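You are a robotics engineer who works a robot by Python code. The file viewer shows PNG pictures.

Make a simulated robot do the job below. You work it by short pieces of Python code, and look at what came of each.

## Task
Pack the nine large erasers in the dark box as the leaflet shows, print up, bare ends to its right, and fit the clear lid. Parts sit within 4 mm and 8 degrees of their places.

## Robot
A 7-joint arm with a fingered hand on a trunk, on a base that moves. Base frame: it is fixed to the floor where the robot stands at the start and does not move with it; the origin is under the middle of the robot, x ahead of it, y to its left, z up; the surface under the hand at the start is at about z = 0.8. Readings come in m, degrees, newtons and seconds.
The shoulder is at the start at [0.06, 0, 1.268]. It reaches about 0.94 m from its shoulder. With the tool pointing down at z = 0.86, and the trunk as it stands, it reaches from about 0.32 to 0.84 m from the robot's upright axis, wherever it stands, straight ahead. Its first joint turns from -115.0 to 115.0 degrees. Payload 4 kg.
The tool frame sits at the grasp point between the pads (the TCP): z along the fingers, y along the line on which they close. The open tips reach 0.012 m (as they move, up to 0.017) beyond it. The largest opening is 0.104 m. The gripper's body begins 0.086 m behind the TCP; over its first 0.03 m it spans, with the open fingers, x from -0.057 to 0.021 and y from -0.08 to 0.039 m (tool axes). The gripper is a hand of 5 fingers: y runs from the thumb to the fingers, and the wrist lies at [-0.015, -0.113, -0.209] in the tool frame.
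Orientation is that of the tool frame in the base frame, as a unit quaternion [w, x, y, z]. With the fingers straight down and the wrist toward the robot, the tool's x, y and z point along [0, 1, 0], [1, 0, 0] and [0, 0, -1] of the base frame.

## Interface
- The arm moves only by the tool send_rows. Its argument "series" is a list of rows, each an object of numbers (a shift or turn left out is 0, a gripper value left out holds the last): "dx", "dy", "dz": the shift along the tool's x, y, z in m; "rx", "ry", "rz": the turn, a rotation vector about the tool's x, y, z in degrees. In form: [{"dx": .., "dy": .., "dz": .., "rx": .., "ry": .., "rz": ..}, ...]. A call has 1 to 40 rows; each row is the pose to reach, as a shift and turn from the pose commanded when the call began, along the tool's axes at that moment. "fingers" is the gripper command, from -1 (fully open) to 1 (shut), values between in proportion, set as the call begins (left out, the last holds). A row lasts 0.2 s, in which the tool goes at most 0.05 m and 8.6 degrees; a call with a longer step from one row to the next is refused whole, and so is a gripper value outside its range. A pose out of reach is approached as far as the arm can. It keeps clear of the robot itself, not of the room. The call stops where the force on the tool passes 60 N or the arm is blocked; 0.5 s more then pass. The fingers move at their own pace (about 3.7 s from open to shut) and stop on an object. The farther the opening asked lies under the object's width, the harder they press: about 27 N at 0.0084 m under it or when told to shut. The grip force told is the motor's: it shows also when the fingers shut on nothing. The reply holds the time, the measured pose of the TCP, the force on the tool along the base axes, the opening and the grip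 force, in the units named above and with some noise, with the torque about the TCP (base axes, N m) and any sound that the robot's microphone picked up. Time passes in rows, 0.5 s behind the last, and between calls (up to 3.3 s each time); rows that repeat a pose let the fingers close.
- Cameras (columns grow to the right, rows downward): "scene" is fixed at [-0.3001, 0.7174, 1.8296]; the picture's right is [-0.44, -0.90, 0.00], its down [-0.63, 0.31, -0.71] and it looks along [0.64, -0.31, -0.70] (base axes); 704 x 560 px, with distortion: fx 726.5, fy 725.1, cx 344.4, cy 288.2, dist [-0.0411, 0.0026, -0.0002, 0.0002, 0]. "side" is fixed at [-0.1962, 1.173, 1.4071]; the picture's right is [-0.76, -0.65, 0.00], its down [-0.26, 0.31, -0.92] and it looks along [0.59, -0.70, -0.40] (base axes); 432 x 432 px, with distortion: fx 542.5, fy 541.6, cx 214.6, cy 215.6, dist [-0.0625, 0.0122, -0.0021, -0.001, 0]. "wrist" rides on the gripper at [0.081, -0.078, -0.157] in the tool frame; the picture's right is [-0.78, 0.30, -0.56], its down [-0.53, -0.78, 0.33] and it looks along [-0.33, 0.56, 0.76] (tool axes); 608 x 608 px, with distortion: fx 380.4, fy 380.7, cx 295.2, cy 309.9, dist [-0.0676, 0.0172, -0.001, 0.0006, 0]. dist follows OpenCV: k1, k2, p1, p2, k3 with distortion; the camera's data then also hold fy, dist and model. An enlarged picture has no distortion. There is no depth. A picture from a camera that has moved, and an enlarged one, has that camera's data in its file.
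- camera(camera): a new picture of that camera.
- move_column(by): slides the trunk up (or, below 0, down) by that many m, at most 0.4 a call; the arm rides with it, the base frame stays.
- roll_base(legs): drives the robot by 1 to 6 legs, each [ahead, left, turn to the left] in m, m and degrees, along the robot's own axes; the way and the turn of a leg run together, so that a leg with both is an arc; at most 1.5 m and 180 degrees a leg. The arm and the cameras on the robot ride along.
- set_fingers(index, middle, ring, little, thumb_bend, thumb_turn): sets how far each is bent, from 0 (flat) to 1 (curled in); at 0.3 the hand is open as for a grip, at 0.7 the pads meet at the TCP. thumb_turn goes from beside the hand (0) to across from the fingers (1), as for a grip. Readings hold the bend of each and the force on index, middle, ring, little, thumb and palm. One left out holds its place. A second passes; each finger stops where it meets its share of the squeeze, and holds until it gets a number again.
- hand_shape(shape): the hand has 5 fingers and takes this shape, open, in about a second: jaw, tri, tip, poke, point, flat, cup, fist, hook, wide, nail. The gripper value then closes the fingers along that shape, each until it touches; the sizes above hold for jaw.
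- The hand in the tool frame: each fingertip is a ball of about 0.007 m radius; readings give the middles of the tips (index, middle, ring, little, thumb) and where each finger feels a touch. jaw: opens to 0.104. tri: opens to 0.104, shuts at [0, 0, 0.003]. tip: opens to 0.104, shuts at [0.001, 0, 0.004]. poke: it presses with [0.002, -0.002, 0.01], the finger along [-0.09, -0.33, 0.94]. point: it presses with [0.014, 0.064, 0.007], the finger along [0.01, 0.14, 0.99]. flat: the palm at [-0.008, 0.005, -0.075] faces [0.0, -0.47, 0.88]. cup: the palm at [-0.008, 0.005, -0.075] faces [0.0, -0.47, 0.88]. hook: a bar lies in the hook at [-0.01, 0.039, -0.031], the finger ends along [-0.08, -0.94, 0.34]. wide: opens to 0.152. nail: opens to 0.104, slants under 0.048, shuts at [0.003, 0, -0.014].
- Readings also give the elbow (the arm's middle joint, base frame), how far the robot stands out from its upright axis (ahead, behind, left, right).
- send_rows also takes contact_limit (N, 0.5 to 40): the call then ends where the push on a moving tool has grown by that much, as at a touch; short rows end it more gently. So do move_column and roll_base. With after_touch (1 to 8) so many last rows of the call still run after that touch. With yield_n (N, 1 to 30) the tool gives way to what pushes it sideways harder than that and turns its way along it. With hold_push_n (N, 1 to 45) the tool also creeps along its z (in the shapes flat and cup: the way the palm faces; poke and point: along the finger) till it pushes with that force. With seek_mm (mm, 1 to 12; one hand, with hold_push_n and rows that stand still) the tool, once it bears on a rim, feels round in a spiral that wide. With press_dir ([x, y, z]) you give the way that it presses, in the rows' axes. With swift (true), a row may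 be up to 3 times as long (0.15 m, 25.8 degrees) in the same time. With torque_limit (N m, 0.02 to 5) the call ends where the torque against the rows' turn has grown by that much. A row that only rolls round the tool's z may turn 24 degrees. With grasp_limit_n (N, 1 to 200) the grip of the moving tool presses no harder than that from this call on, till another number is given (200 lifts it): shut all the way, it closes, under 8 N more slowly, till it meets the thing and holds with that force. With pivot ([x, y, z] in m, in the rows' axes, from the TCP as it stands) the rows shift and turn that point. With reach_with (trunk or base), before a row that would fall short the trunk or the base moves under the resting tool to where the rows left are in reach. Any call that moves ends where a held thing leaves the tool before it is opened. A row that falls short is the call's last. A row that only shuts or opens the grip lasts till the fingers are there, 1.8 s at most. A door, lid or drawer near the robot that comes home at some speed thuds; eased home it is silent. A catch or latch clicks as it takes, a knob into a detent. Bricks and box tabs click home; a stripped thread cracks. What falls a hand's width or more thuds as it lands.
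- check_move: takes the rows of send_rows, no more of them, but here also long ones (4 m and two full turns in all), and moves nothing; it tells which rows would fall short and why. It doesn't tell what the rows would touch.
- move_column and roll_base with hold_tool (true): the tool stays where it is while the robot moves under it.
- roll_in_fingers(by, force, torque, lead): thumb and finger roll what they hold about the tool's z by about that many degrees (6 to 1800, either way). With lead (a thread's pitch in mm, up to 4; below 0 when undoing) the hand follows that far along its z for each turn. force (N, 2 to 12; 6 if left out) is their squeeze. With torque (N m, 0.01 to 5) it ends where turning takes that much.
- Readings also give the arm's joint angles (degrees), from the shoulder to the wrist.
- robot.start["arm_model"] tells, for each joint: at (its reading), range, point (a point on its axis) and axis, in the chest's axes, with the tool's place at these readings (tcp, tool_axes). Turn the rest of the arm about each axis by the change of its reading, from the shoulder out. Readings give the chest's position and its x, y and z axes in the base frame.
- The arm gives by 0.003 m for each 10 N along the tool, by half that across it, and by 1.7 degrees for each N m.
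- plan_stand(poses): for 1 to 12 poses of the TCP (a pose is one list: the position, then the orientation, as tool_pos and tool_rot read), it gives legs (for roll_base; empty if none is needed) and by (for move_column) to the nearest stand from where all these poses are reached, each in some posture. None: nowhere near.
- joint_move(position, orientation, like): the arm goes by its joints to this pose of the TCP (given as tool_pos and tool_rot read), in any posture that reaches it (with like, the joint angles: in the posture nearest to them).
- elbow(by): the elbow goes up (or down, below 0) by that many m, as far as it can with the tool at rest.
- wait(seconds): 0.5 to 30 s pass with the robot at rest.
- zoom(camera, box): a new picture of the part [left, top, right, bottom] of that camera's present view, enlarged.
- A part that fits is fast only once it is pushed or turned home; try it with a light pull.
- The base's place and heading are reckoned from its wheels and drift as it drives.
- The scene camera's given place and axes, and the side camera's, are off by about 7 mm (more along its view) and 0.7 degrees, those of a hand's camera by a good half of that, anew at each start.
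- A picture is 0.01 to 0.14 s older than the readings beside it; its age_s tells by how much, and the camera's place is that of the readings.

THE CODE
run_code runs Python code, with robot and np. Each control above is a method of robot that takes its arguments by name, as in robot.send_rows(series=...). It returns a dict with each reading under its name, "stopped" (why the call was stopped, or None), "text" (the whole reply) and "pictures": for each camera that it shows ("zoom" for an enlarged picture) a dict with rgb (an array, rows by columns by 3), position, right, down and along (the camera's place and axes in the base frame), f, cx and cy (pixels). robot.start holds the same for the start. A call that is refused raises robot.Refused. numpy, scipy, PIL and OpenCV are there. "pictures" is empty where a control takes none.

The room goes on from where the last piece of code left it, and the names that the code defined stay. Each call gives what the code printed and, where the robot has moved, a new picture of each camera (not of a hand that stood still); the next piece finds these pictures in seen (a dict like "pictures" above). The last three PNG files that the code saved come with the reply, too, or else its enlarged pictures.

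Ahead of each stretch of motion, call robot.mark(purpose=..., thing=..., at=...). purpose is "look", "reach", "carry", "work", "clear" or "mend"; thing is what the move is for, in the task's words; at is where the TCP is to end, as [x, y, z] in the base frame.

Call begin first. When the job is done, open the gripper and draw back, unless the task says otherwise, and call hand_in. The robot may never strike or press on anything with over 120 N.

Request:
begin()

```text
The code runs in /workdir/runs/start0.
t: 0.0
tool_pos: [0.5891, -0.0859, 1.031]
tool_rot: [-0.001, 0.707, 0.707, -0.001]
wrist_force: [-0.2, 0.1, -0.5]
wrist_torque: [-0.04, -0.01, -0.02]
gripper_width: 0.1038
grasp_force: 0.1
shape: jaw
bend: [0.3, 0.3, 0.3, 0.3, 0.3, 0.97]
finger forces: [0.0, 0.0, 0.0, 0.0, 0.0, 0.0]
fingertips: [[0.0058, 0.0579, 0.0035], [-0.0112, 0.0588, 0.0045], [-0.0281, 0.0593, -0.0001], [-0.0434, 0.0574, -0.0188], [0.0002, -0.0583, 0.0022]]
joint angles: [16.8, 41.3, 4.0, 104.9, -70.3, -6.5, 57.5]
elbow: [0.2788, -0.066, 1.5292]
trunk travel left (down, up): [-0.848, 0.142]
robot x, y, heading: [0.0001, -0.0002, -0.1]
stands out: [0.665, 0.276, 0.276, 0.276]
chest position: [0.0029, 0.0002, 1.2687]
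chest axes: [[1.0, 0.0, -0.0016], [0.0, 1.0, -0.0002], [0.0016, 0.0002, 1.0]]
at 0 s; pictures: scene, wrist, side
```

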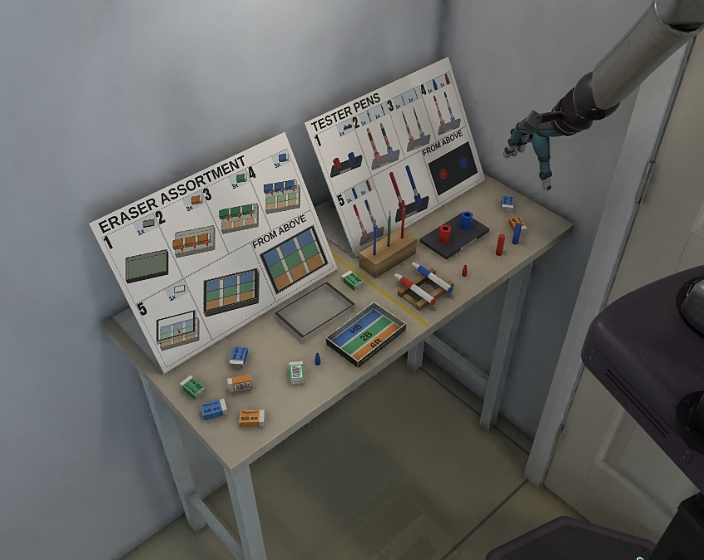

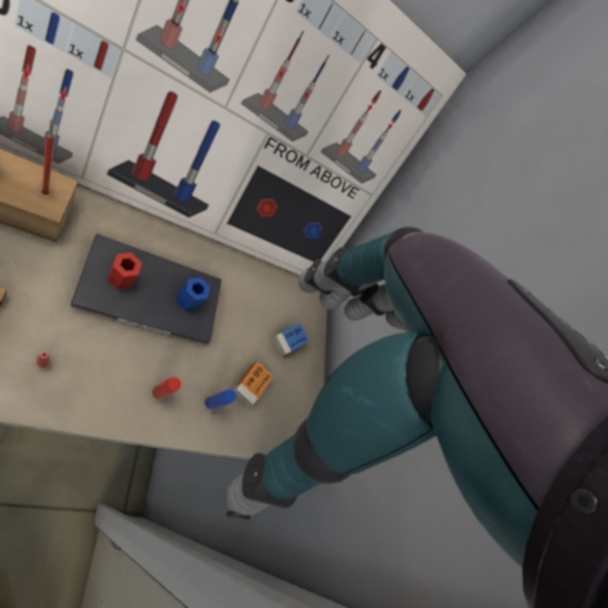

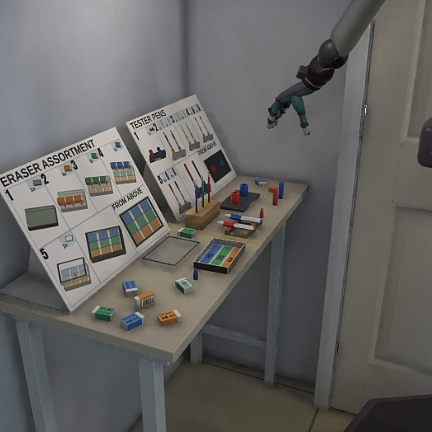

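```python
from PIL import Image
import cv2
print(robot.start.keys())
print(robot.start['arm_model'])
def z(cam, box, name=None):
    r = robot.zoom(camera=cam, box=box)
    p = r['pictures']['zoom']
    if name: Image.fromarray(p['rgb']).save(name)
    return p
p1=z('scene',[80,120,350,380],'z1.png')
print({k:v for k,v in p1.items() if k!='rgb'}, p1['rgb'].shape)
p2=z('scene',[240,195,350,305],'z2.png')
p3=z('scene',[165,330,335,445],'z3.png')
```

```text
dict_keys(['stopped', 'text', 't', 'tool_pos', 'tool_rot', 'wrist_force', 'wrist_torque', 'gripper_width', 'grasp_force', 'shape', 'bend', 'finger forces', 'fingertips', 'joint angles', 'elbow', 'trunk travel left (down, up)', 'robot x, y, heading', 'stands out', 'chest position', 'chest axes', 'pictures', 'arm_model'])
{'at': [16.81, 41.35, 4.02, 104.89, -70.32, -6.48, 57.54], 'range': [[-112.0, 112.0], [-18.0, 155.0], [-147.0, 147.0], [2.0, 152.0], [-164.0, 164.0], [-115.0, 115.0], [-172.0, 172.0]], 'point': [[0.0581, -0.0003, -0.0998], [0.0579, -0.0003, 0.0002], [0.1242, -0.0204, 0.0791], [0.2788, -0.0672, 0.2633], [0.3406, -0.0779, 0.1705], [0.4718, -0.1005, -0.0268], [0.514, -0.1005, -0.0826]], 'axis': [[0.0016, 0.0002, -1.0], [0.2891, 0.9573, 0.0007], [0.6311, -0.1912, 0.7517], [0.2379, 0.9702, 0.047], [0.5514, -0.0951, -0.8288], [-0.6728, 0.5367, -0.5092], [0.6035, 0.0002, -0.7973]], 'slides': [False, False, False, False, False, False, False], 'tcp': [0.5857, -0.0854, -0.2358], 'tool_axes': [[0.0, 1.0, 0.0002], [1.0, 0.0, 0.0021], [0.0021, 0.0002, -1.0]]}
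{'position': array([-0.3001,  0.7174,  1.8296]), 'right': array([-0.437 , -0.8995,  0.    ]), 'down': array([-0.6309,  0.3065, -0.7128]), 'along': array([ 0.6411, -0.3115, -0.7014]), 'f': 1559.3, 'cx': 631.9, 'cy': 364.5, 'age_s': 0.12} (563, 704, 3)
at 0 s; pictures: z1.png, z2.png, z3.png
```

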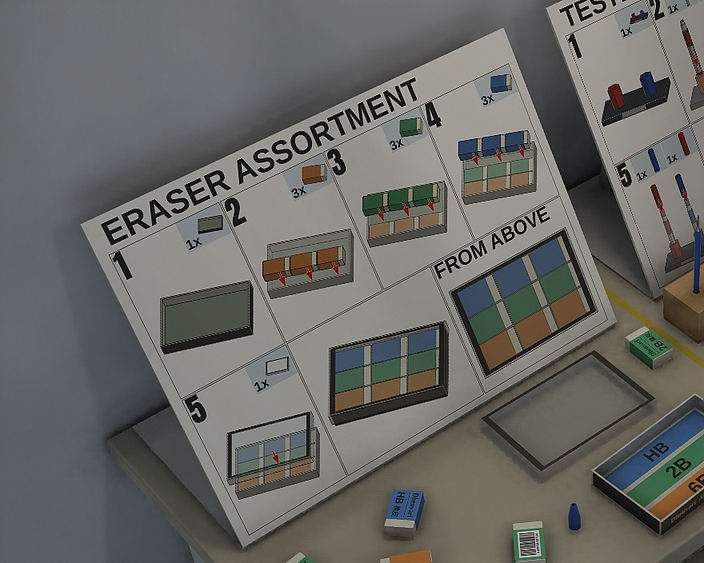

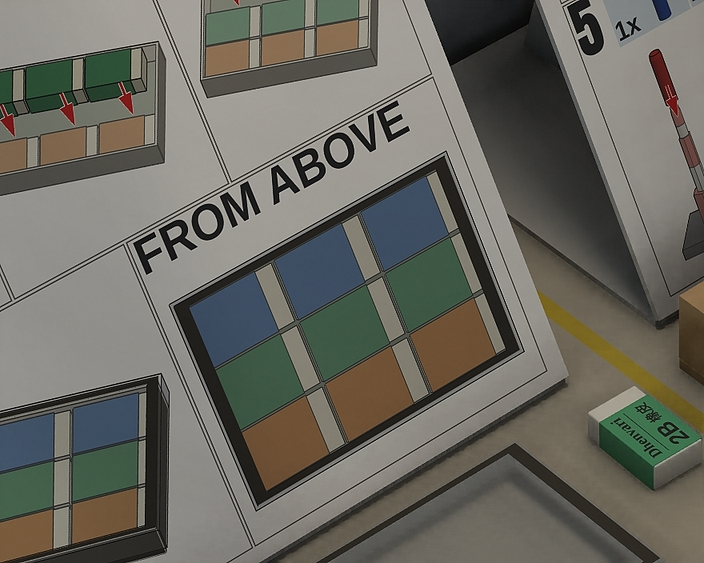

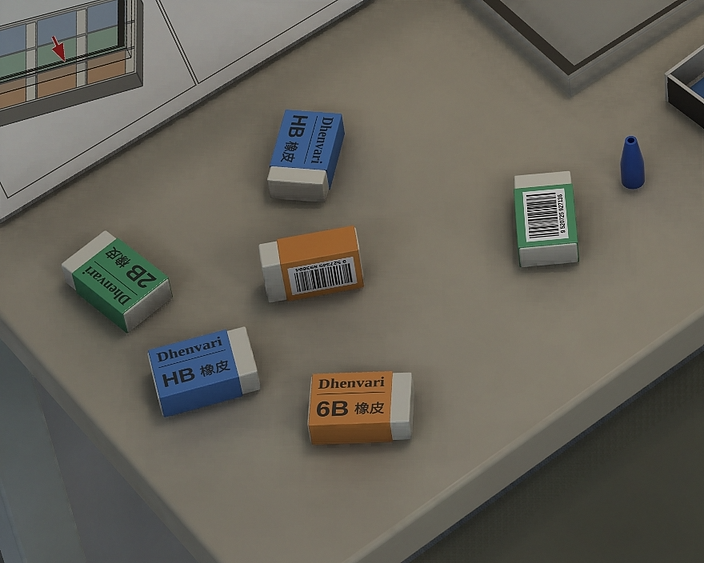

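```python
p4=z('scene',[265,260,425,375],'z1.png')
p5=z('scene',[460,180,560,260],'z2.png')
p6=z('scene',[330,180,560,340],'z3.png')
```

```text
at 0 s; pictures: z1.png, z2.png, z3.png
```

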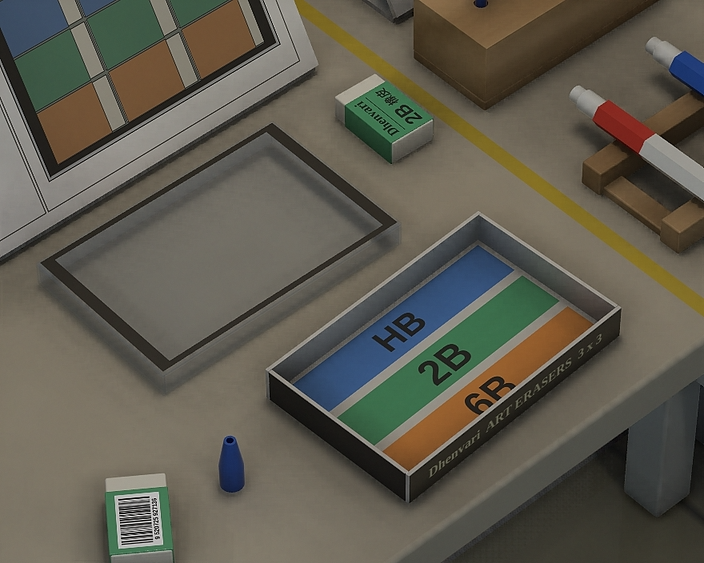

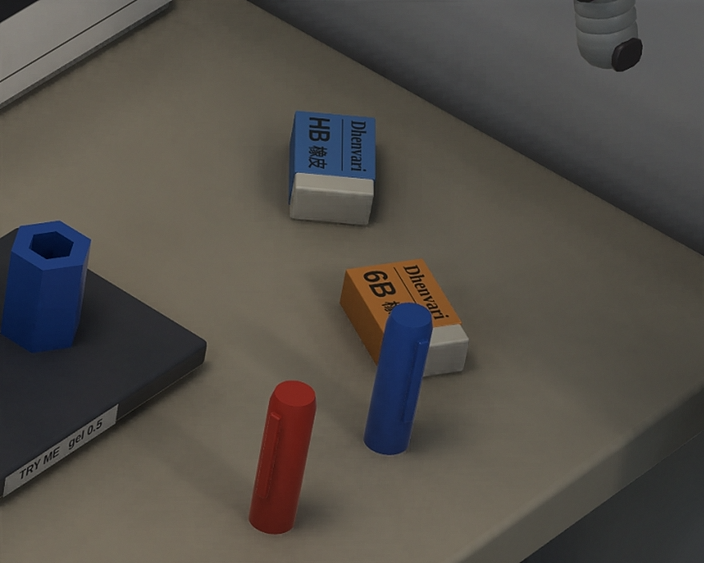

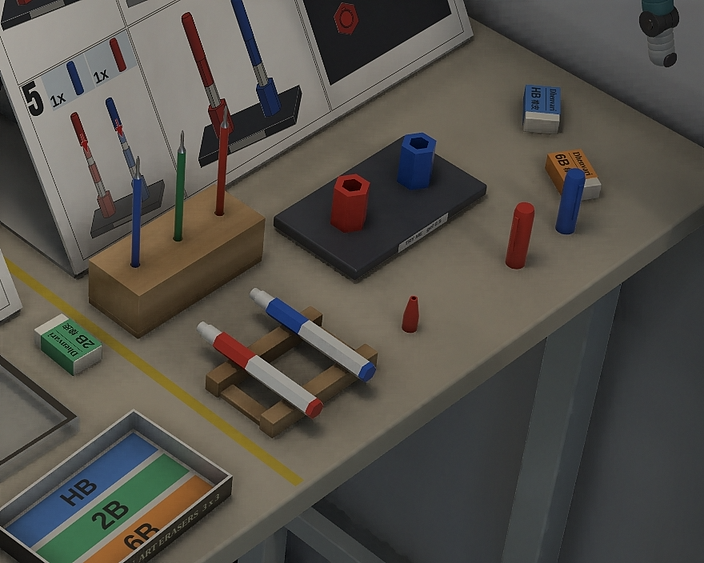

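```python
s1=z('side',[80,260,210,340],'z1.png')
s2=z('side',[135,215,255,295],'z2.png')
s3=z('side',[230,160,305,215],'z3.png')
```

```text
at 0 s; pictures: z1.png, z2.png, z3.png
```

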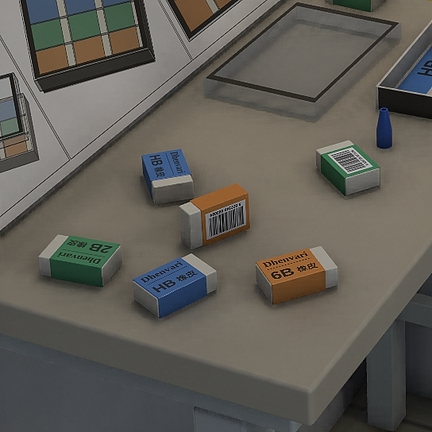

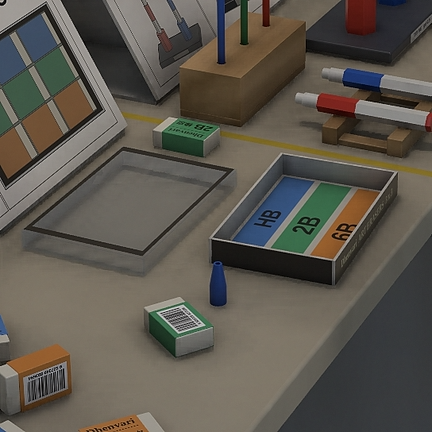

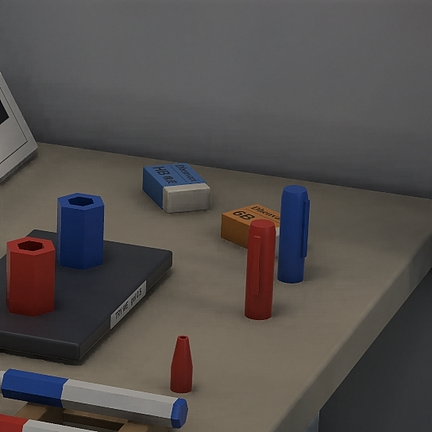

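```python
from scipy.spatial.transform import Rotation as Rot
from scipy.optimize import least_squares
import pickle
def camR(p): return np.array([p['right'],p['down'],p['along']]).T
def ray(p,u,v):
    if 'dist' in p and p['dist'] is not None:
        K=np.array([[p['f'],0,p['cx']],[0,p.get('fy',p['f']),p['cy']],[0,0,1]])
        x,y=cv2.undistortPoints(np.array([[[u,v]]],float),K,np.array(p['dist'],float))[0,0]
    else:
        x,y=(u-p['cx'])/p['f'],(v-p['cy'])/p['f']
    d=camR(p)@np.array([x,y,1.]); return np.array(p['position'],float),d/np.linalg.norm(d)
def onz(p,u,v,zz):
    o,d=ray(p,u,v); return o+d*(zz-o[2])/d[2]
def tri(*obs):
    A=np.zeros((3,3));b=np.zeros(3);rs=[ray(*o) for o in obs]
    for o,d in rs:
        M=np.eye(3)-np.outer(d,d);A+=M;b+=M@o
    X=np.linalg.solve(A,b)
    return X,[np.linalg.norm(np.cross(X-o,d)) for o,d in rs]
np.set_printoptions(precision=4,suppress=True,linewidth=160)
S=robot.start['pictures']
print({k:v for k,v in S['wrist'].items() if k!='rgb'})
print('cone top',tri((p4,229,439),(s2,217,262)))
print('box c',tri((p4,408,473),(s2,334,261)),tri((p4,267,369),(s2,210,238)),tri((p4,478,212),(s2,283,154)),tri((p4,621,307),(s2,397,172)))
print('red cap',tri((p5,295,391),(s3,261,224)),tri((p5,295,391),(S['wrist'],174,384)),tri((s3,261,224),(S['wrist'],174,384)))
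for n,uv in dict(bA=(239,354),gA=(192,385),bB=(213,407),oA=(251,416),oB=(239,378),gB=(296,370),gC=(351,277),bC=(507,201),oC=(516,221),lid=(316,308),box=(366,330)).items():
    print(n,onz(S['scene'],*uv,0.813))
for uv in [(231,467),(574,226),(104,322),(163,373),(337,269),(486,180)]:
    print(onz(S['scene'],*uv,0.8))
w1=z('wrist',[140,300,340,440],'z1.png')
print({k:v for k,v in w1.items() if k!='rgb'})
a1=z('scene',[172,340,282,436],'z2.png')
a2=z('side',[86,272,166,336],'z3.png')
```

```text
{'position': array([ 0.5119, -0.0036,  1.1886]), 'right': array([ 0.2964, -0.7753,  0.5577]), 'down': array([-0.7764, -0.5356, -0.3321]), 'along': array([ 0.5562, -0.3345, -0.7608]), 'f': 380.4, 'cx': 295.2, 'cy': 309.9, 'fy': 380.7, 'dist': array([-0.0676,  0.0172, -0.001 ,  0.0006,  0.    ]), 'model': 'radial', 'age_s': 0.115}
cone top (array([0.5197, 0.3841, 0.8033]), [np.float64(0.011822928607375808), np.float64(0.011822928607375627)])
box c (array([0.4779, 0.3198, 0.7921]), [np.float64(0.011408658771458921), np.float64(0.011408658771458852)]) (array([0.5575, 0.3493, 0.7925]), [np.float64(0.012018396767529197), np.float64(0.01201839676752905)]) (array([0.6038, 0.2216, 0.7909]), [np.float64(0.012237333573642548), np.float64(0.01223733357364278)]) (array([0.5243, 0.1915, 0.7908]), [np.float64(0.012639330678362658), np.float64(0.012639330678362912)])
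red cap (array([ 0.6382, -0.1065,  0.82  ]), [np.float64(0.01444856544140319), np.float64(0.014448565441403096)]) (array([ 0.6076, -0.0773,  0.845 ]), [np.float64(0.012818405541905558), np.float64(0.012818405541905727)]) (array([ 0.6217, -0.067 ,  0.8431]), [np.float64(0.0043746337673599995), np.float64(0.00437463376736017)])
bA [0.5587 0.5144 0.813 ]
gA [0.5273 0.6137 0.813 ]
bB [0.4659 0.5956 0.813 ]
oA [0.4199 0.5436 0.813 ]
oB [0.5061 0.5336 0.813 ]
gB [0.4787 0.4354 0.813 ]
gC [0.6524 0.2397 0.813 ]
bC [ 0.7225 -0.1915  0.813 ]
oC [ 0.6542 -0.1676  0.813 ]
lid [0.6038 0.3395 0.813 ]
box [0.5101 0.2785 0.813 ]
[0.349  0.6063 0.8   ]
[ 0.5956 -0.2854  0.8   ]
[0.7604 0.7201 0.8   ]
[0.5872 0.6516 0.8   ]
[0.6989 0.2491 0.8   ]
[ 0.8252 -0.2053  0.8   ]
{'position': array([ 0.5119, -0.0036,  1.1886]), 'right': array([ 0.2964, -0.7753,  0.5577]), 'down': array([-0.7764, -0.5356, -0.3321]), 'along': array([ 0.5562, -0.3345, -0.7608]), 'f': 1136.1, 'cx': 472.8, 'cy': 120.5, 'age_s': 0.115}
at 0 s; pictures: z1.png, z2.png, z3.png
```

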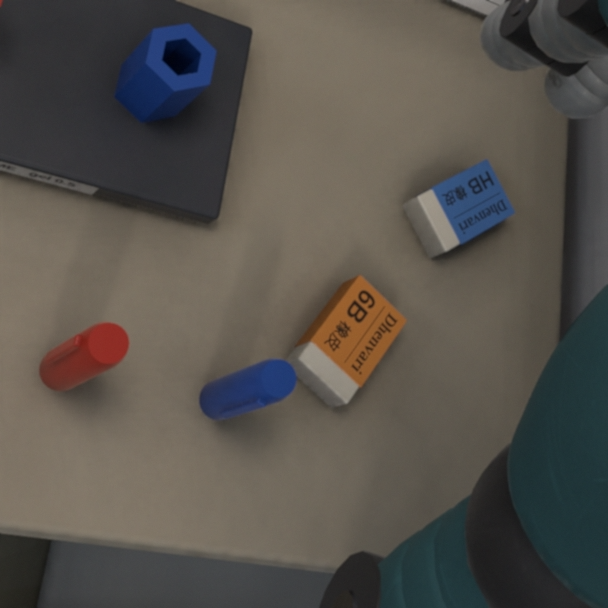

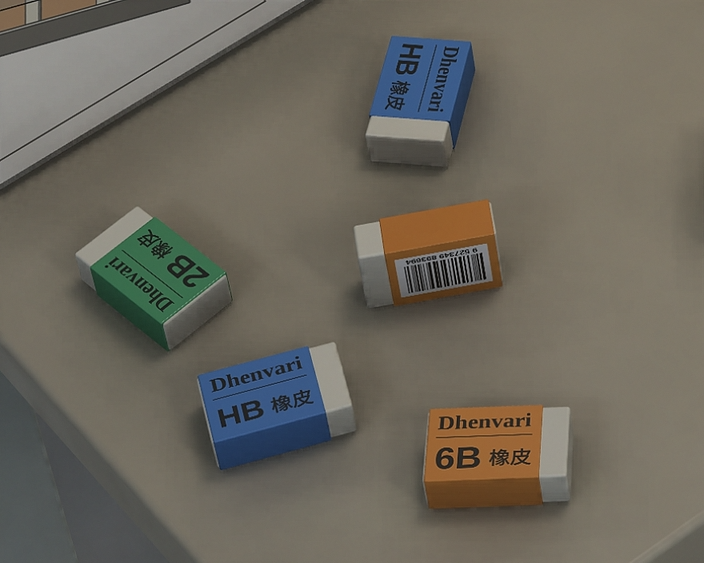

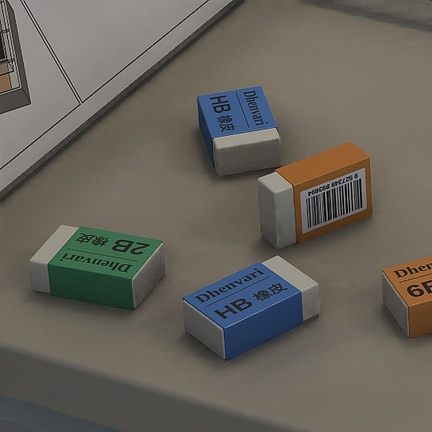

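```python
h1=z('scene',[480,110,590,200],'z1.png')
h2=z('side',[252,78,324,150],'z2.png')
h3=z('wrist',[280,230,400,350],'z3.png')
```

```text
at 0 s; pictures: z1.png, z2.png, z3.png
```

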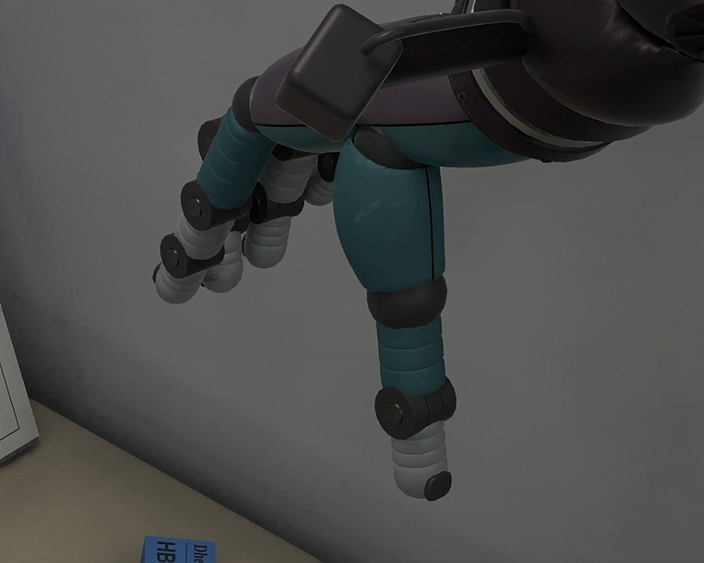

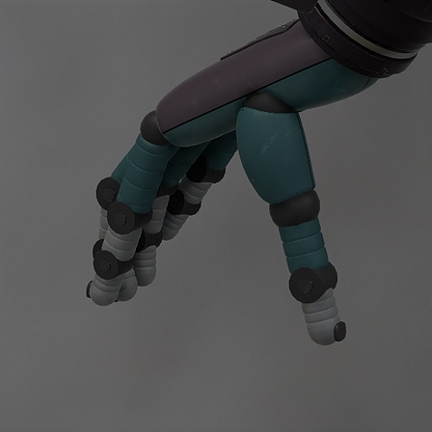

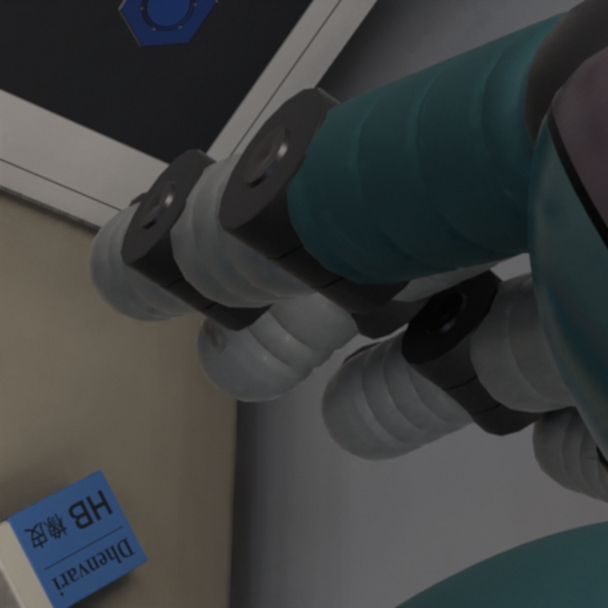

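```python
b1=z('scene',[312,288,422,376],'z1.png')
b2=z('side',[183,218,255,290],'z2.png')
b3=z('scene',[264,258,374,346],'z3.png')
```

```text
at 0 s; pictures: z1.png, z2.png, z3.png
```

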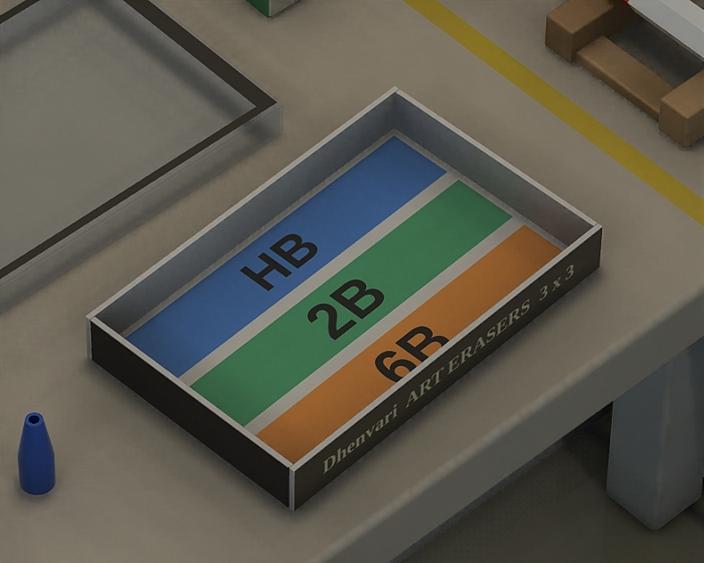

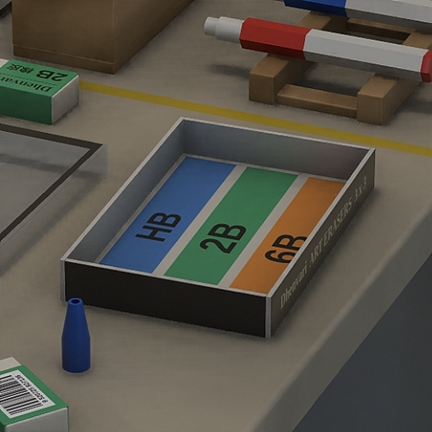

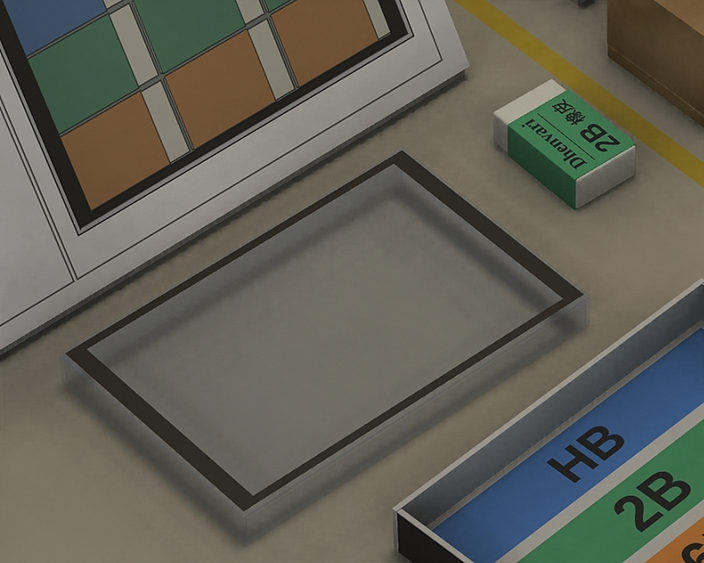

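```python
c1=z('scene',[380,130,540,265],'z1.png')
c2=z('side',[190,140,290,225],'z2.png')
c3=z('wrist',[60,100,380,420],'z3.png')
```

```text
at 0 s; pictures: z1.png, z2.png, z3.png
```

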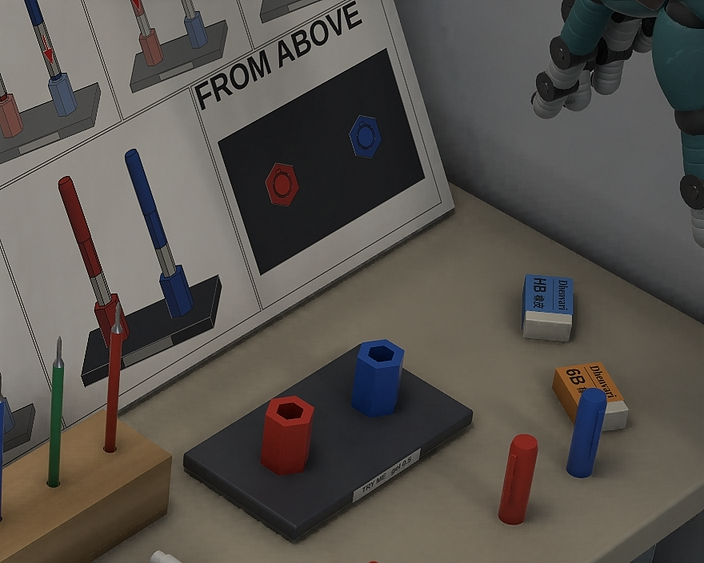

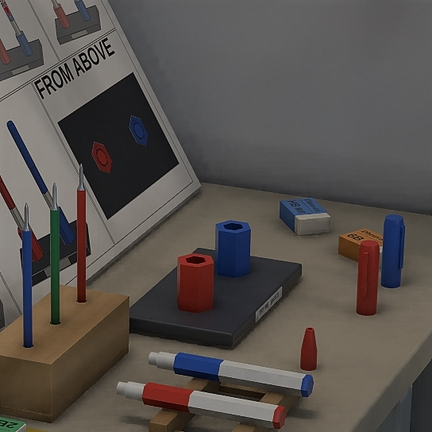

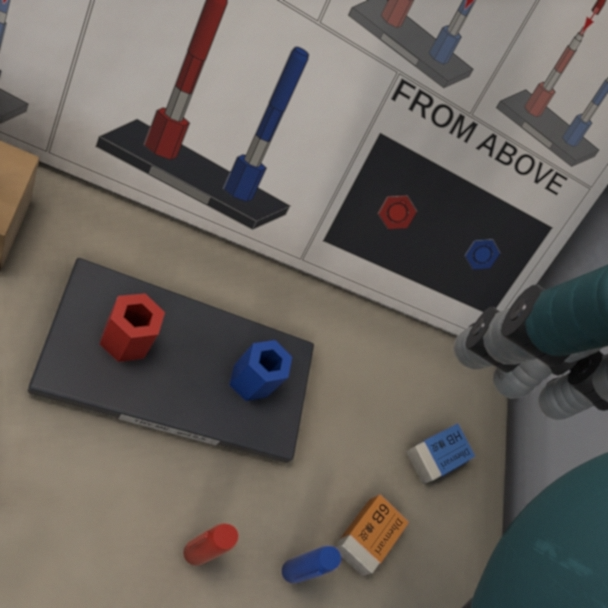

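```python
def q2R(q): return Rot.from_quat([q[1],q[2],q[3],q[0]]).as_matrix()
def R2q(R):
    q=Rot.from_matrix(R).as_quat(); return [float(q[3]),float(q[0]),float(q[1]),float(q[2])]
st=robot.start
R0=q2R(st['tool_rot']);P0=np.array(st['tool_pos'])
tips0=P0+np.array(st['fingertips'])@R0.T
OBS=[]
def add(p,cam,d,s=1.5):
    for n,uv in d.items(): OBS.append((p,cam,n,uv[0],uv[1],s))
KNOWN={'idx0':tips0[0],'mid0':tips0[1],'ring0':tips0[2],'th0':tips0[4]}
add(h1,'scene',dict(idx0=(177,282),mid0=(221,272),ring0=(264,247),th0=(419,475)),3)
add(h2,'side',dict(idx0=(104,291),th0=(323,329)),2.5)
add(h3,'wrist',dict(idx0=(150,261),mid0=(255,344),ring0=(379,403)),6)
add(b1,'scene',dict(bFL=(292,469),bBL=(87,317),bBR=(396,87),bFR=(602,226),cone=(34,418),bFL0=(293,511),bFR0=(600,265)))
add(b2,'side',dict(bFL=(269,296),bBL=(61,260),bBR=(182,117),bFR=(376,148),cone=(76,301),bFL0=(269,337),lFR=(103,144)))
add(b3,'scene',dict(lFL=(247,511),lBL=(64,354),lBR=(402,150),lFR=(584,294),gC1=(576,180),gC2=(636,146)))
add(s2,'side',dict(lFL=(142,255),lBL=(24,228),lBR=(122,147),lFR=(235,169)))
add(b2,'side',dict(gC1=(52,97),gC2=(79,73)))
add(c1,'scene',dict(pr=(282,185),pb=(365,136),k1=(218,143),k2=(387,48),k3=(426,179),k4=(261,275),hr=(289,410),hb=(380,353),rc=(524,441),bc=(593,395)))
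add(c2,'side',dict(pr=(101,157),pb=(138,130),k1=(58,123),k2=(117,85),k3=(177,165),k4=(111,217),hr=(196,260),hb=(233,227),rc=(369,243),bc=(394,218)))
add(c3,'wrist',dict(pr=(397,212),pb=(482,254),k1=(381,133),k2=(552,228),k4=(323,240),hr=(138,315),hb=(270,360),rc=(225,536),bc=(328,558)))
add(p5,'scene',dict(bC1=(295,111),bC2=(376,117),bC3=(375,180),bC4=(295,173),oC1=(347,267),oC2=(424,259),oC3=(462,323)))
add(w1,'wrist',dict(bC1=(487,159),bC2=(515,211),bC3=(462,245),bC4=(432,189),oC1=(360,275),oC2=(406,319),oC3=(361,387),oC4=(311,340)))
add(a1,'scene',dict(bA1=(391,36),bA2=(472,41),bA3=(451,121),bA4=(370,116), oA1=(425,480),oA2=(428,406),oA3=(542,405),oA4=(540,479),bB1=(212,445),bB2=(197,374),bB3=(308,346),bB4=(325,416),gA1=(227,273),gA2=(164,323),gA3=(90,266),gA4=(153,218),oB1=(490,199),oB2=(382,218),oB3=(394,305),oB4=(502,286)))
add(a2,'side',dict(bA1=(197,95),bA2=(259,86),bA3=(278,127),bA4=(213,137),bB1=(224,332),bB2=(182,298),bB3=(260,262),bB4=(302,293),gA1=(160,239),gA2=(132,281),gA3=(47,264),gA4=(78,226),oB1=(352,142),oB2=(275,171),oB3=(297,243),oB4=(372,212)))
CAMS=['scene','side','wrist']
CORR={c:np.zeros(6) for c in CAMS}
def corr(p,cam,c=None):
    c=CORR[cam] if c is None else c
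    R=camR(p);U,_,Vt=np.linalg.svd(R);R=U@Vt
    q=dict(p);q['position']=np.array(p['position'])+R@c[:3]
    R2=R@Rot.from_rotvec(c[3:]).as_matrix()
    q['right'],q['down'],q['along']=R2.T
    return q
def proj(p,X):
    X=np.asarray(X,float)
    c=(X-np.array(p['position']))@camR(p)
    x=c[...,0]/c[...,2];y=c[...,1]/c[...,2]
    if p.get('dist') is not None:
        k1,k2,pp1,pp2,k3=p['dist'];r2=x*x+y*y;g=1+k1*r2+k2*r2*r2
        x,y=x*g+2*pp1*x*y+pp2*(r2+2*x*x),y*g+pp1*(r2+2*y*y)+2*pp2*x*y
    return np.stack([p['f']*x+p['cx'],p.get('fy',p['f'])*y+p['cy']],-1)
LEVEL=[['bC1','bC2','bC3','bC4','oC1','oC2','oC3','oC4','gC1','gC2']+[a+str(i) for a in ['bA','oA','bB','gA'] for i in (1,2,3,4)],['bFL','bBL','bBR','bFR'],['lFL','lBL','lBR','lFR'],['bFL0','bFR0','oB3','oB4'],['rc','bc'],['hr','hb']]
PT={}
def bundle(verbose=True):
    names=sorted({o[2] for o in OBS}-set(KNOWN))
    x0=[np.concatenate([CORR[c] for c in CAMS])]
    for n in names:
        if n in PT: x0.append(PT[n])
        else:
            o=[o for o in OBS if o[2]==n][0]; x0.append(onz(corr(o[0],o[1]),o[3],o[4],0.82))
    x0=np.concatenate(x0)
    def res(x,full=False):
        P={n:x[18+3*i:21+3*i] for i,n in enumerate(names)};P.update(KNOWN)
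        r=[];cache={}
        for p,cam,n,u,v,s in OBS:
            if id(p) not in cache:
                i=CAMS.index(cam);cache[id(p)]=corr(p,cam,x[6*i:6*i+6])
            r+=list((proj(cache[id(p)],P[n])-[u,v])/s)
        if full: return np.array(r).reshape(-1,2),P
        for i,k in enumerate([1,1,.55]):
            r+=list(x[6*i:6*i+6]/(k*np.array([.005,.005,.009,.008,.008,.008])))
        for L in LEVEL:
            zs=np.array([P[n][2] for n in L if n in P]);r+=list((zs-zs.mean())/0.0003)
        return np.array(r)
    sol=least_squares(res,x0,loss='soft_l1',f_scale=2,x_scale=0.01)
    rr,P=res(sol.x,True);PT.update(P)
    for i,c in enumerate(CAMS): CORR[c]=sol.x[6*i:6*i+6].copy()
    cov=np.linalg.inv(sol.jac.T@sol.jac);sd=np.sqrt(np.diag(cov))
    if verbose:
        for i,c in enumerate(CAMS): print(c,CORR[c][:3]*1000,np.degrees(CORR[c][3:]),'sd',sd[6*i:6*i+3]*1000,np.degrees(sd[6*i+3:6*i+6]))
        print('rms',np.sqrt((rr**2).mean()),[(o[1],o[2],np.round(r,1)) for o,r in zip(OBS,rr) if np.abs(r).max()>1.5])
        if verbose>1:
            for i,n in enumerate(names): print(n,P[n],np.round(sd[18+3*i:21+3*i]*1000,1))
bundle(2)
h4=z('wrist',[200,430,310,540],'z1.png')
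```

```text
scene [ 1.434   0.4922 -2.089 ] [ 0.3985 -0.6914  0.0366] sd [3.8285 3.4959 5.4387] [0.1441 0.1538 0.1659]
side [ 0.4292 -2.1605  1.9093] [0.1147 0.5662 0.0081] sd [3.7696 2.7816 6.1741] [0.1116 0.1361 0.1788]
wrist [1.0348 3.8318 2.6221] [-0.5219  0.0438 -0.0983] sd [0.8929 0.9558 2.0993] [0.195  0.1913 0.1953]
rms 0.5531249371117483 [('scene', 'k2', array([-5.1,  0.5])), ('wrist', 'k2', array([1.9, 0.8])), ('side', 'gA2', array([-0. , -1.5]))]
bA1 [0.5972 0.5274 0.8149] [2.8 2.4 1.9]
bA2 [0.5842 0.5052 0.8147] [2.7 2.3 1.9]
bA3 [0.5553 0.5223 0.8148] [2.7 2.4 1.9]
bA4 [0.5684 0.5443 0.8149] [2.8 2.4 1.9]
bB1 [0.4689 0.6273 0.8148] [2.8 2.7 1.9]
bB2 [0.4955 0.6234 0.8148] [2.8 2.7 1.9]
bB3 [0.4911 0.5904 0.8148] [2.7 2.6 1.9]
bB4 [0.4647 0.5941 0.8148] [2.7 2.6 1.9]
bBL [0.5385 0.3659 0.819 ] [2.2 1.9 1.8]
bBR [0.5832 0.2413 0.819 ] [2.  1.6 1.8]
bC1 [ 0.7655 -0.1849  0.8148] [1.9 1.6 1.9]
bC2 [ 0.7511 -0.2064  0.8148] [1.9 1.7 1.9]
bC3 [ 0.7234 -0.1873  0.8148] [1.8 1.6 1.9]
bC4 [ 0.7378 -0.166   0.8148] [1.8 1.6 1.9]
bFL [0.4603 0.3374 0.819 ] [2.  1.8 1.8]
bFL0 [0.4591 0.3378 0.8021] [2.1 1.9 1.9]
bFR [0.5043 0.2127 0.8191] [1.8 1.6 1.7]
bFR0 [0.5042 0.2126 0.8021] [2.  1.6 1.9]
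bc [ 0.6255 -0.1242  0.8517] [1.4 1.4 1.6]
cone [0.5022 0.3984 0.8281] [2.3 2.  2. ]
gA1 [0.5288 0.604  0.8148] [2.9 2.6 1.9]
gA2 [0.5181 0.627  0.8147] [2.9 2.7 1.9]
gA3 [0.5489 0.6406 0.8148] [3.  2.8 1.9]
gA4 [0.5589 0.6179 0.8148] [3.  2.7 1.9]
gC1 [0.6436 0.2552 0.8148] [2.2 1.7 1.8]
gC2 [0.6495 0.2311 0.8149] [2.1 1.6 1.8]
hb [ 0.7085 -0.0496  0.8462] [1.6 1.4 1.7]
hr [0.6891 0.0174 0.8462] [1.6 1.3 1.7]
k1 [ 0.8534 -0.0322  0.8947] [2.4 1.6 2. ]
k2 [ 0.9144 -0.1753  0.8779] [3.6 2.8 2.6]
k3 [ 0.8563 -0.1764  0.8245] [3.6 3.1 2.9]
k4 [ 0.8129 -0.0417  0.8303] [2.4 1.7 2.2]
lBL [0.6433 0.4284 0.8149] [2.6 2.1 1.9]
lBR [0.6803 0.299  0.8149] [2.4 1.7 1.9]
lFL [0.5603 0.4036 0.8149] [2.3 2.  1.9]
lFR [0.5971 0.2751 0.8149] [2.1 1.7 1.9]
oA1 [0.4303 0.5752 0.8148] [2.6 2.5 1.9]
oA2 [0.4548 0.5656 0.8148] [2.6 2.5 1.9]
oA3 [0.4405 0.5351 0.8148] [2.5 2.4 1.9]
oA4 [0.416  0.545  0.8148] [2.5 2.5 1.9]
oB1 [0.5111 0.5243 0.8264] [2.7 2.4 2.1]
oB2 [0.5192 0.5562 0.8255] [2.8 2.5 2.1]
oB3 [0.5045 0.5604 0.8021] [2.7 2.5 1.9]
oB4 [0.4973 0.5281 0.8022] [2.7 2.4 1.9]
oC1 [ 0.6889 -0.1521  0.8149] [1.7 1.5 1.9]
oC2 [ 0.6824 -0.1766  0.8148] [1.7 1.6 1.9]
oC3 [ 0.6504 -0.1688  0.8148] [1.5 1.5 1.9]
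oC4 [ 0.6566 -0.1438  0.8148] [1.6 1.5 1.9]
pb [ 0.8629 -0.1355  0.8617] [2.8 2.  2.3]
pr [ 0.8438 -0.0697  0.8613] [2.5 1.7 2.1]
rc [ 0.6108 -0.072   0.8517] [1.4 1.3 1.6]
at 0 s; pictures: z1.png
```

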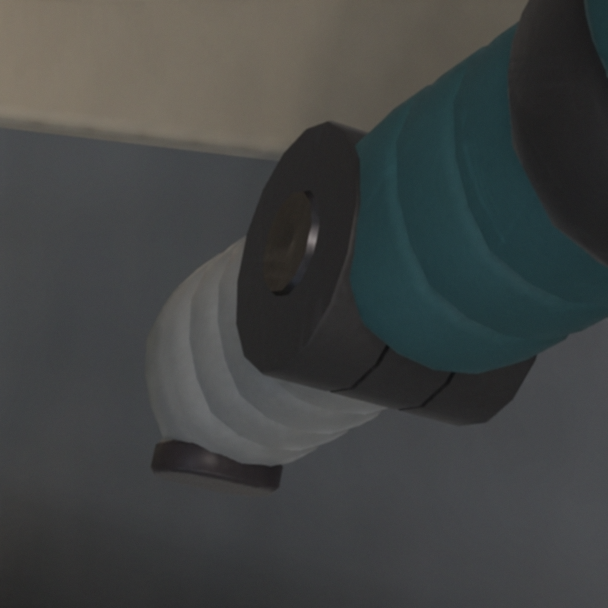

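```python
import time
from scipy.ndimage import map_coordinates, gaussian_filter, gaussian_filter1d
OBS[:]=[o for o in OBS if o[2]!='k2']
add(h4,'wrist',dict(th0=(241,372)),6)
bundle(1)
def Rz(a): return Rot.from_euler('z',a,degrees=True).as_matrix()
def cub_edges(lo,hi,R,t,cam,skip=()):
    c=R.T@(cam-t);b=[lo,hi];out=[]
    vis=lambda a,s:(c[a]>hi[a] if s else c[a]<lo[a]) and (a,s) not in skip
    for a in range(3):
        i,j=[k for k in range(3) if k!=a]
        for si in (0,1):
            for sj in (0,1):
                A=np.zeros(3);A[i]=b[si][i];A[j]=b[sj][j];B=A.copy();A[a]=lo[a];B[a]=hi[a]
                out.append((R@A+t,R@B+t,vis(i,si) or vis(j,sj),(a,i,si,j,sj)))
    return out
DIM=dict(L=.042,W=.0262,H=.0135,S=.033,e=.0005)
def eraser_edges(R,t,cam,D=None):
    D=D or DIM;L,W,H,Sl,e=[D[k] for k in 'LWHSe']
    E=[(a,b,v,1.) for a,b,v,k in cub_edges([-L/2,-W/2,-H/2],[-L/2+Sl,W/2,H/2],R,t,cam,skip=[(0,1)])]
    E+=[(a,b,v and not(k[1]==0 and k[2]==0),.35) for a,b,v,k in cub_edges([-L/2+Sl,-W/2+e,-H/2+e],[L/2,W/2-e,H/2-e],R,t,cam,skip=[(0,0)])]
    return E
def edgefit(pics,model,x0,sd,search=(12,6,3,3),step=5,xp=None,minG=2.0):
    x=np.array(x0,float);xp=x.copy() if xp is None else np.array(xp);sd=np.array(sd,float)
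    ims=[gaussian_filter(p['rgb'].astype(float),(0.8,0.8,0)) for p in pics]
    for sr in search:
        M=[]
        for pi,(p,im) in enumerate(zip(pics,ims)):
            for ei,(A,B,vis,w) in enumerate(model(x,p['position'])):
                if not vis: continue
                a,b=proj(p,A),proj(p,B);ln=np.linalg.norm(b-a)
                if ln<8: continue
                tt=(b-a)/ln;n=np.array([-tt[1],tt[0]])
                ss=np.linspace(.1,.9,int(min(60,max(2,ln*.8/step))))
                c=a+ss[:,None]*(b-a)
                ok=(c[:,0]>sr+3)&(c[:,1]>sr+3)&(c[:,0]<im.shape[1]-sr-4)&(c[:,1]<im.shape[0]-sr-4)
                c=c[ok]
                if 'mask' in p and len(c): c=c[p['mask'][c[:,1].astype(int),c[:,0].astype(int)]==0]
                if not len(c): continue
                ks=np.arange(-sr-1,sr+1.01,.5)
                g=c[:,None,None,:]+ks[None,:,None,None]*n+np.arange(-2,3)[None,None,:,None]*tt
                pr=np.stack([map_coordinates(im[...,k],[g[...,1],g[...,0]],order=1,mode='nearest').mean(2) for k in range(3)],-1)
                G=np.linalg.norm(gaussian_filter1d(pr,1.2,axis=1,order=1,mode='nearest'),axis=2)*2
                pts=[]
                for ci,Gi in zip(c,G):
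                    pk=np.where((Gi[1:-1]>=Gi[:-2])&(Gi[1:-1]>Gi[2:])&(Gi[1:-1]>minG))[0]+1
                    if not len(pk): continue
                    k=pk[np.argmax(Gi[pk]**.7*np.exp(-.5*(ks[pk]/(sr*.8))**2))]
                    d=ks[k]+.25*(Gi[k-1]-Gi[k+1])/(Gi[k-1]-2*Gi[k]+Gi[k+1]-1e-9)
                    pts.append([*(ci+d*n),w*min(1,Gi[k]/10)])
                if pts: M.append((pi,ei,np.array(pts)))
        def res(y,raw=False):
            xx=xp+y*sd;Es=[model(xx,p['position']) for p in pics];r=[]
            for pi,ei,pts in M:
                a,b=proj(pics[pi],np.array(Es[pi][ei][:2]));tt=(b-a)/np.linalg.norm(b-a)
                r.append(((pts[:,:2]-a)@np.array([-tt[1],tt[0]]))*(1 if raw else pts[:,2]))
            return np.concatenate(r)
        y=(x-xp)/sd
        for it in range(4):
            r0=res(y,True);wt=1/np.sqrt(1+(r0/max(.8,sr/(1.5+it)))**2)
            sol=least_squares(lambda y:np.concatenate([res(y)*wt/2,y]),y,method='lm',max_nfev=60);y=sol.x
        x=xp+y*sd
    r=res(y,True);s=np.sqrt(np.diag(np.linalg.inv(sol.jac.T@sol.jac)))*sd
    return x,s,float(np.median(np.abs(r)))
def overlay(p,edges,col=(255,0,255)):
    im=np.ascontiguousarray(p['rgb'].copy())
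    im=np.clip(im.astype(float)*1.4,0,255).astype(np.uint8)
    for A,B,vis,w in edges:
        if vis:
            a,b=proj(p,A),proj(p,B);cv2.line(im,tuple(int(v) for v in np.round(a*16)),tuple(int(v) for v in np.round(b*16)),col,1,cv2.LINE_AA,4)
    return im
def save(im,n): Image.fromarray(im).save(n)
def zat(cam,X,half,cur=None):
    cur=cur or (S[cam] if cam!='wrist' else robot.camera(camera='wrist')['pictures']['wrist'])
    pc=corr(cur,cam);u,v=proj(pc,X);d=(np.array(X)-pc['position'])@pc['along']
    Hh,Ww=cur['rgb'].shape[:2];hh=max(half*pc['f']/d,Hh/12);hw=hh*Ww/Hh
    u=np.clip(u,hw,Ww-hw);v=np.clip(v,hh,Hh-hh)
    return z(cam,[int(u-hw),int(v-hh),int(u+hw),int(v+hh)])
ZT=PT['bFL0'][2];print('table',ZT,PT['oA1'][2])
ER={}
for n in ['bA','bB','bC','gA','oA','oC']:
    a=(PT[n+'1']+PT[n+'2'])/2;b=(PT[n+'3']+PT[n+'4'])/2;d=(b-a)/np.linalg.norm(b-a)
    c=a+d*.021;ER[n]=np.array([c[0],c[1],np.degrees(np.arctan2(d[1],d[0]))])
a=(PT['gC1']+PT['gC2'])/2;ER['gC']=np.array([a[0]+.021*np.cos(.24),a[1]+.021*np.sin(.24),13.8])
ZP={}
ims=[]
for n in ER:
    X=[*ER[n][:2],ZT+.007]
    ZP[n]=[(zat(c,X,.03),c) for c in (['scene','side']+(['wrist'] if n in('bC','oC') else []))]
    pics=[corr(p,c) for p,c in ZP[n]]
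    for pc,(p,c) in zip(pics,ZP[n]):
        if c=='side': continue
        mod=lambda x,cam:eraser_edges(Rz(x[2]),np.array([x[0],x[1],ZT+x[5]/2]),cam,dict(L=x[3],W=x[4],H=x[5],S=x[6],e=.0005))
        x,s,m=edgefit([pc],mod,[*ER[n],.042,.026,.0135,.033],[.003,.003,3,.002,.002,.002,.002],search=(6,3,2))
        print(n,c,x[:3],x[3:]*1000,round(m,2))
        im=overlay(pc,mod(x,pc['position']));u,v=proj(pc,X).astype(int)
        ims.append(cv2.resize(im[v-140:v+140,u-140:u+140],(400,400)))
save(np.vstack([np.hstack(ims[i*3:i*3+3]) for i in range(3)]),'z1.png')
```

```text
scene [1.5991 0.8808 1.3487] [ 0.4474 -0.6743  0.0845] sd [3.8146 3.515  5.3164] [0.1446 0.1554 0.1622]
side [ 0.6344 -3.5942  3.4158] [0.0551 0.5444 0.0186] sd [3.7582 2.8095 6.2046] [0.112  0.1365 0.1773]
wrist [1.3635 3.3713 6.2451] [-0.5729  0.0912 -0.163 ] sd [0.7391 0.9071 1.0094] [0.1957 0.1791 0.1854]
rms 0.41187072008863423 [('side', 'gA2', array([ 0. , -1.5]))]
table 0.8012602882170206 0.8137457787444137
bA scene [  0.5743   0.5257 148.531 ] [41.0547 25.7555 13.504  33.3858] 0.09
bB scene [  0.4813   0.6031 -96.8897] [41.188  25.8794 13.4818 33.2575] 0.04
bC scene [  0.7423  -0.1845 145.3994] [41.5243 25.8771 13.0715 33.4762] 0.17
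bC wrist [  0.7424  -0.1848 145.0441] [41.3739 25.8331 12.7207 33.2631] 0.08
gA scene [ 0.5436  0.6224 23.5715] [41.255  25.7679 13.2422 33.4449] 0.17
oA scene [   0.435     0.5503 -113.4017] [41.1068 25.8025 13.448  33.2502] 0.08
oC scene [  0.6665  -0.1596 166.0207] [41.3108 25.8128 13.5128 33.2708] 0.14
oC wrist [  0.667   -0.16   166.1695] [41.1571 25.7039 13.3139 33.1926] 0.15
gC scene [ 0.6682  0.2469 14.4879] [41.181  25.8547 13.4025 33.3155] 0.25
at 0 s; pictures: z1.png
```

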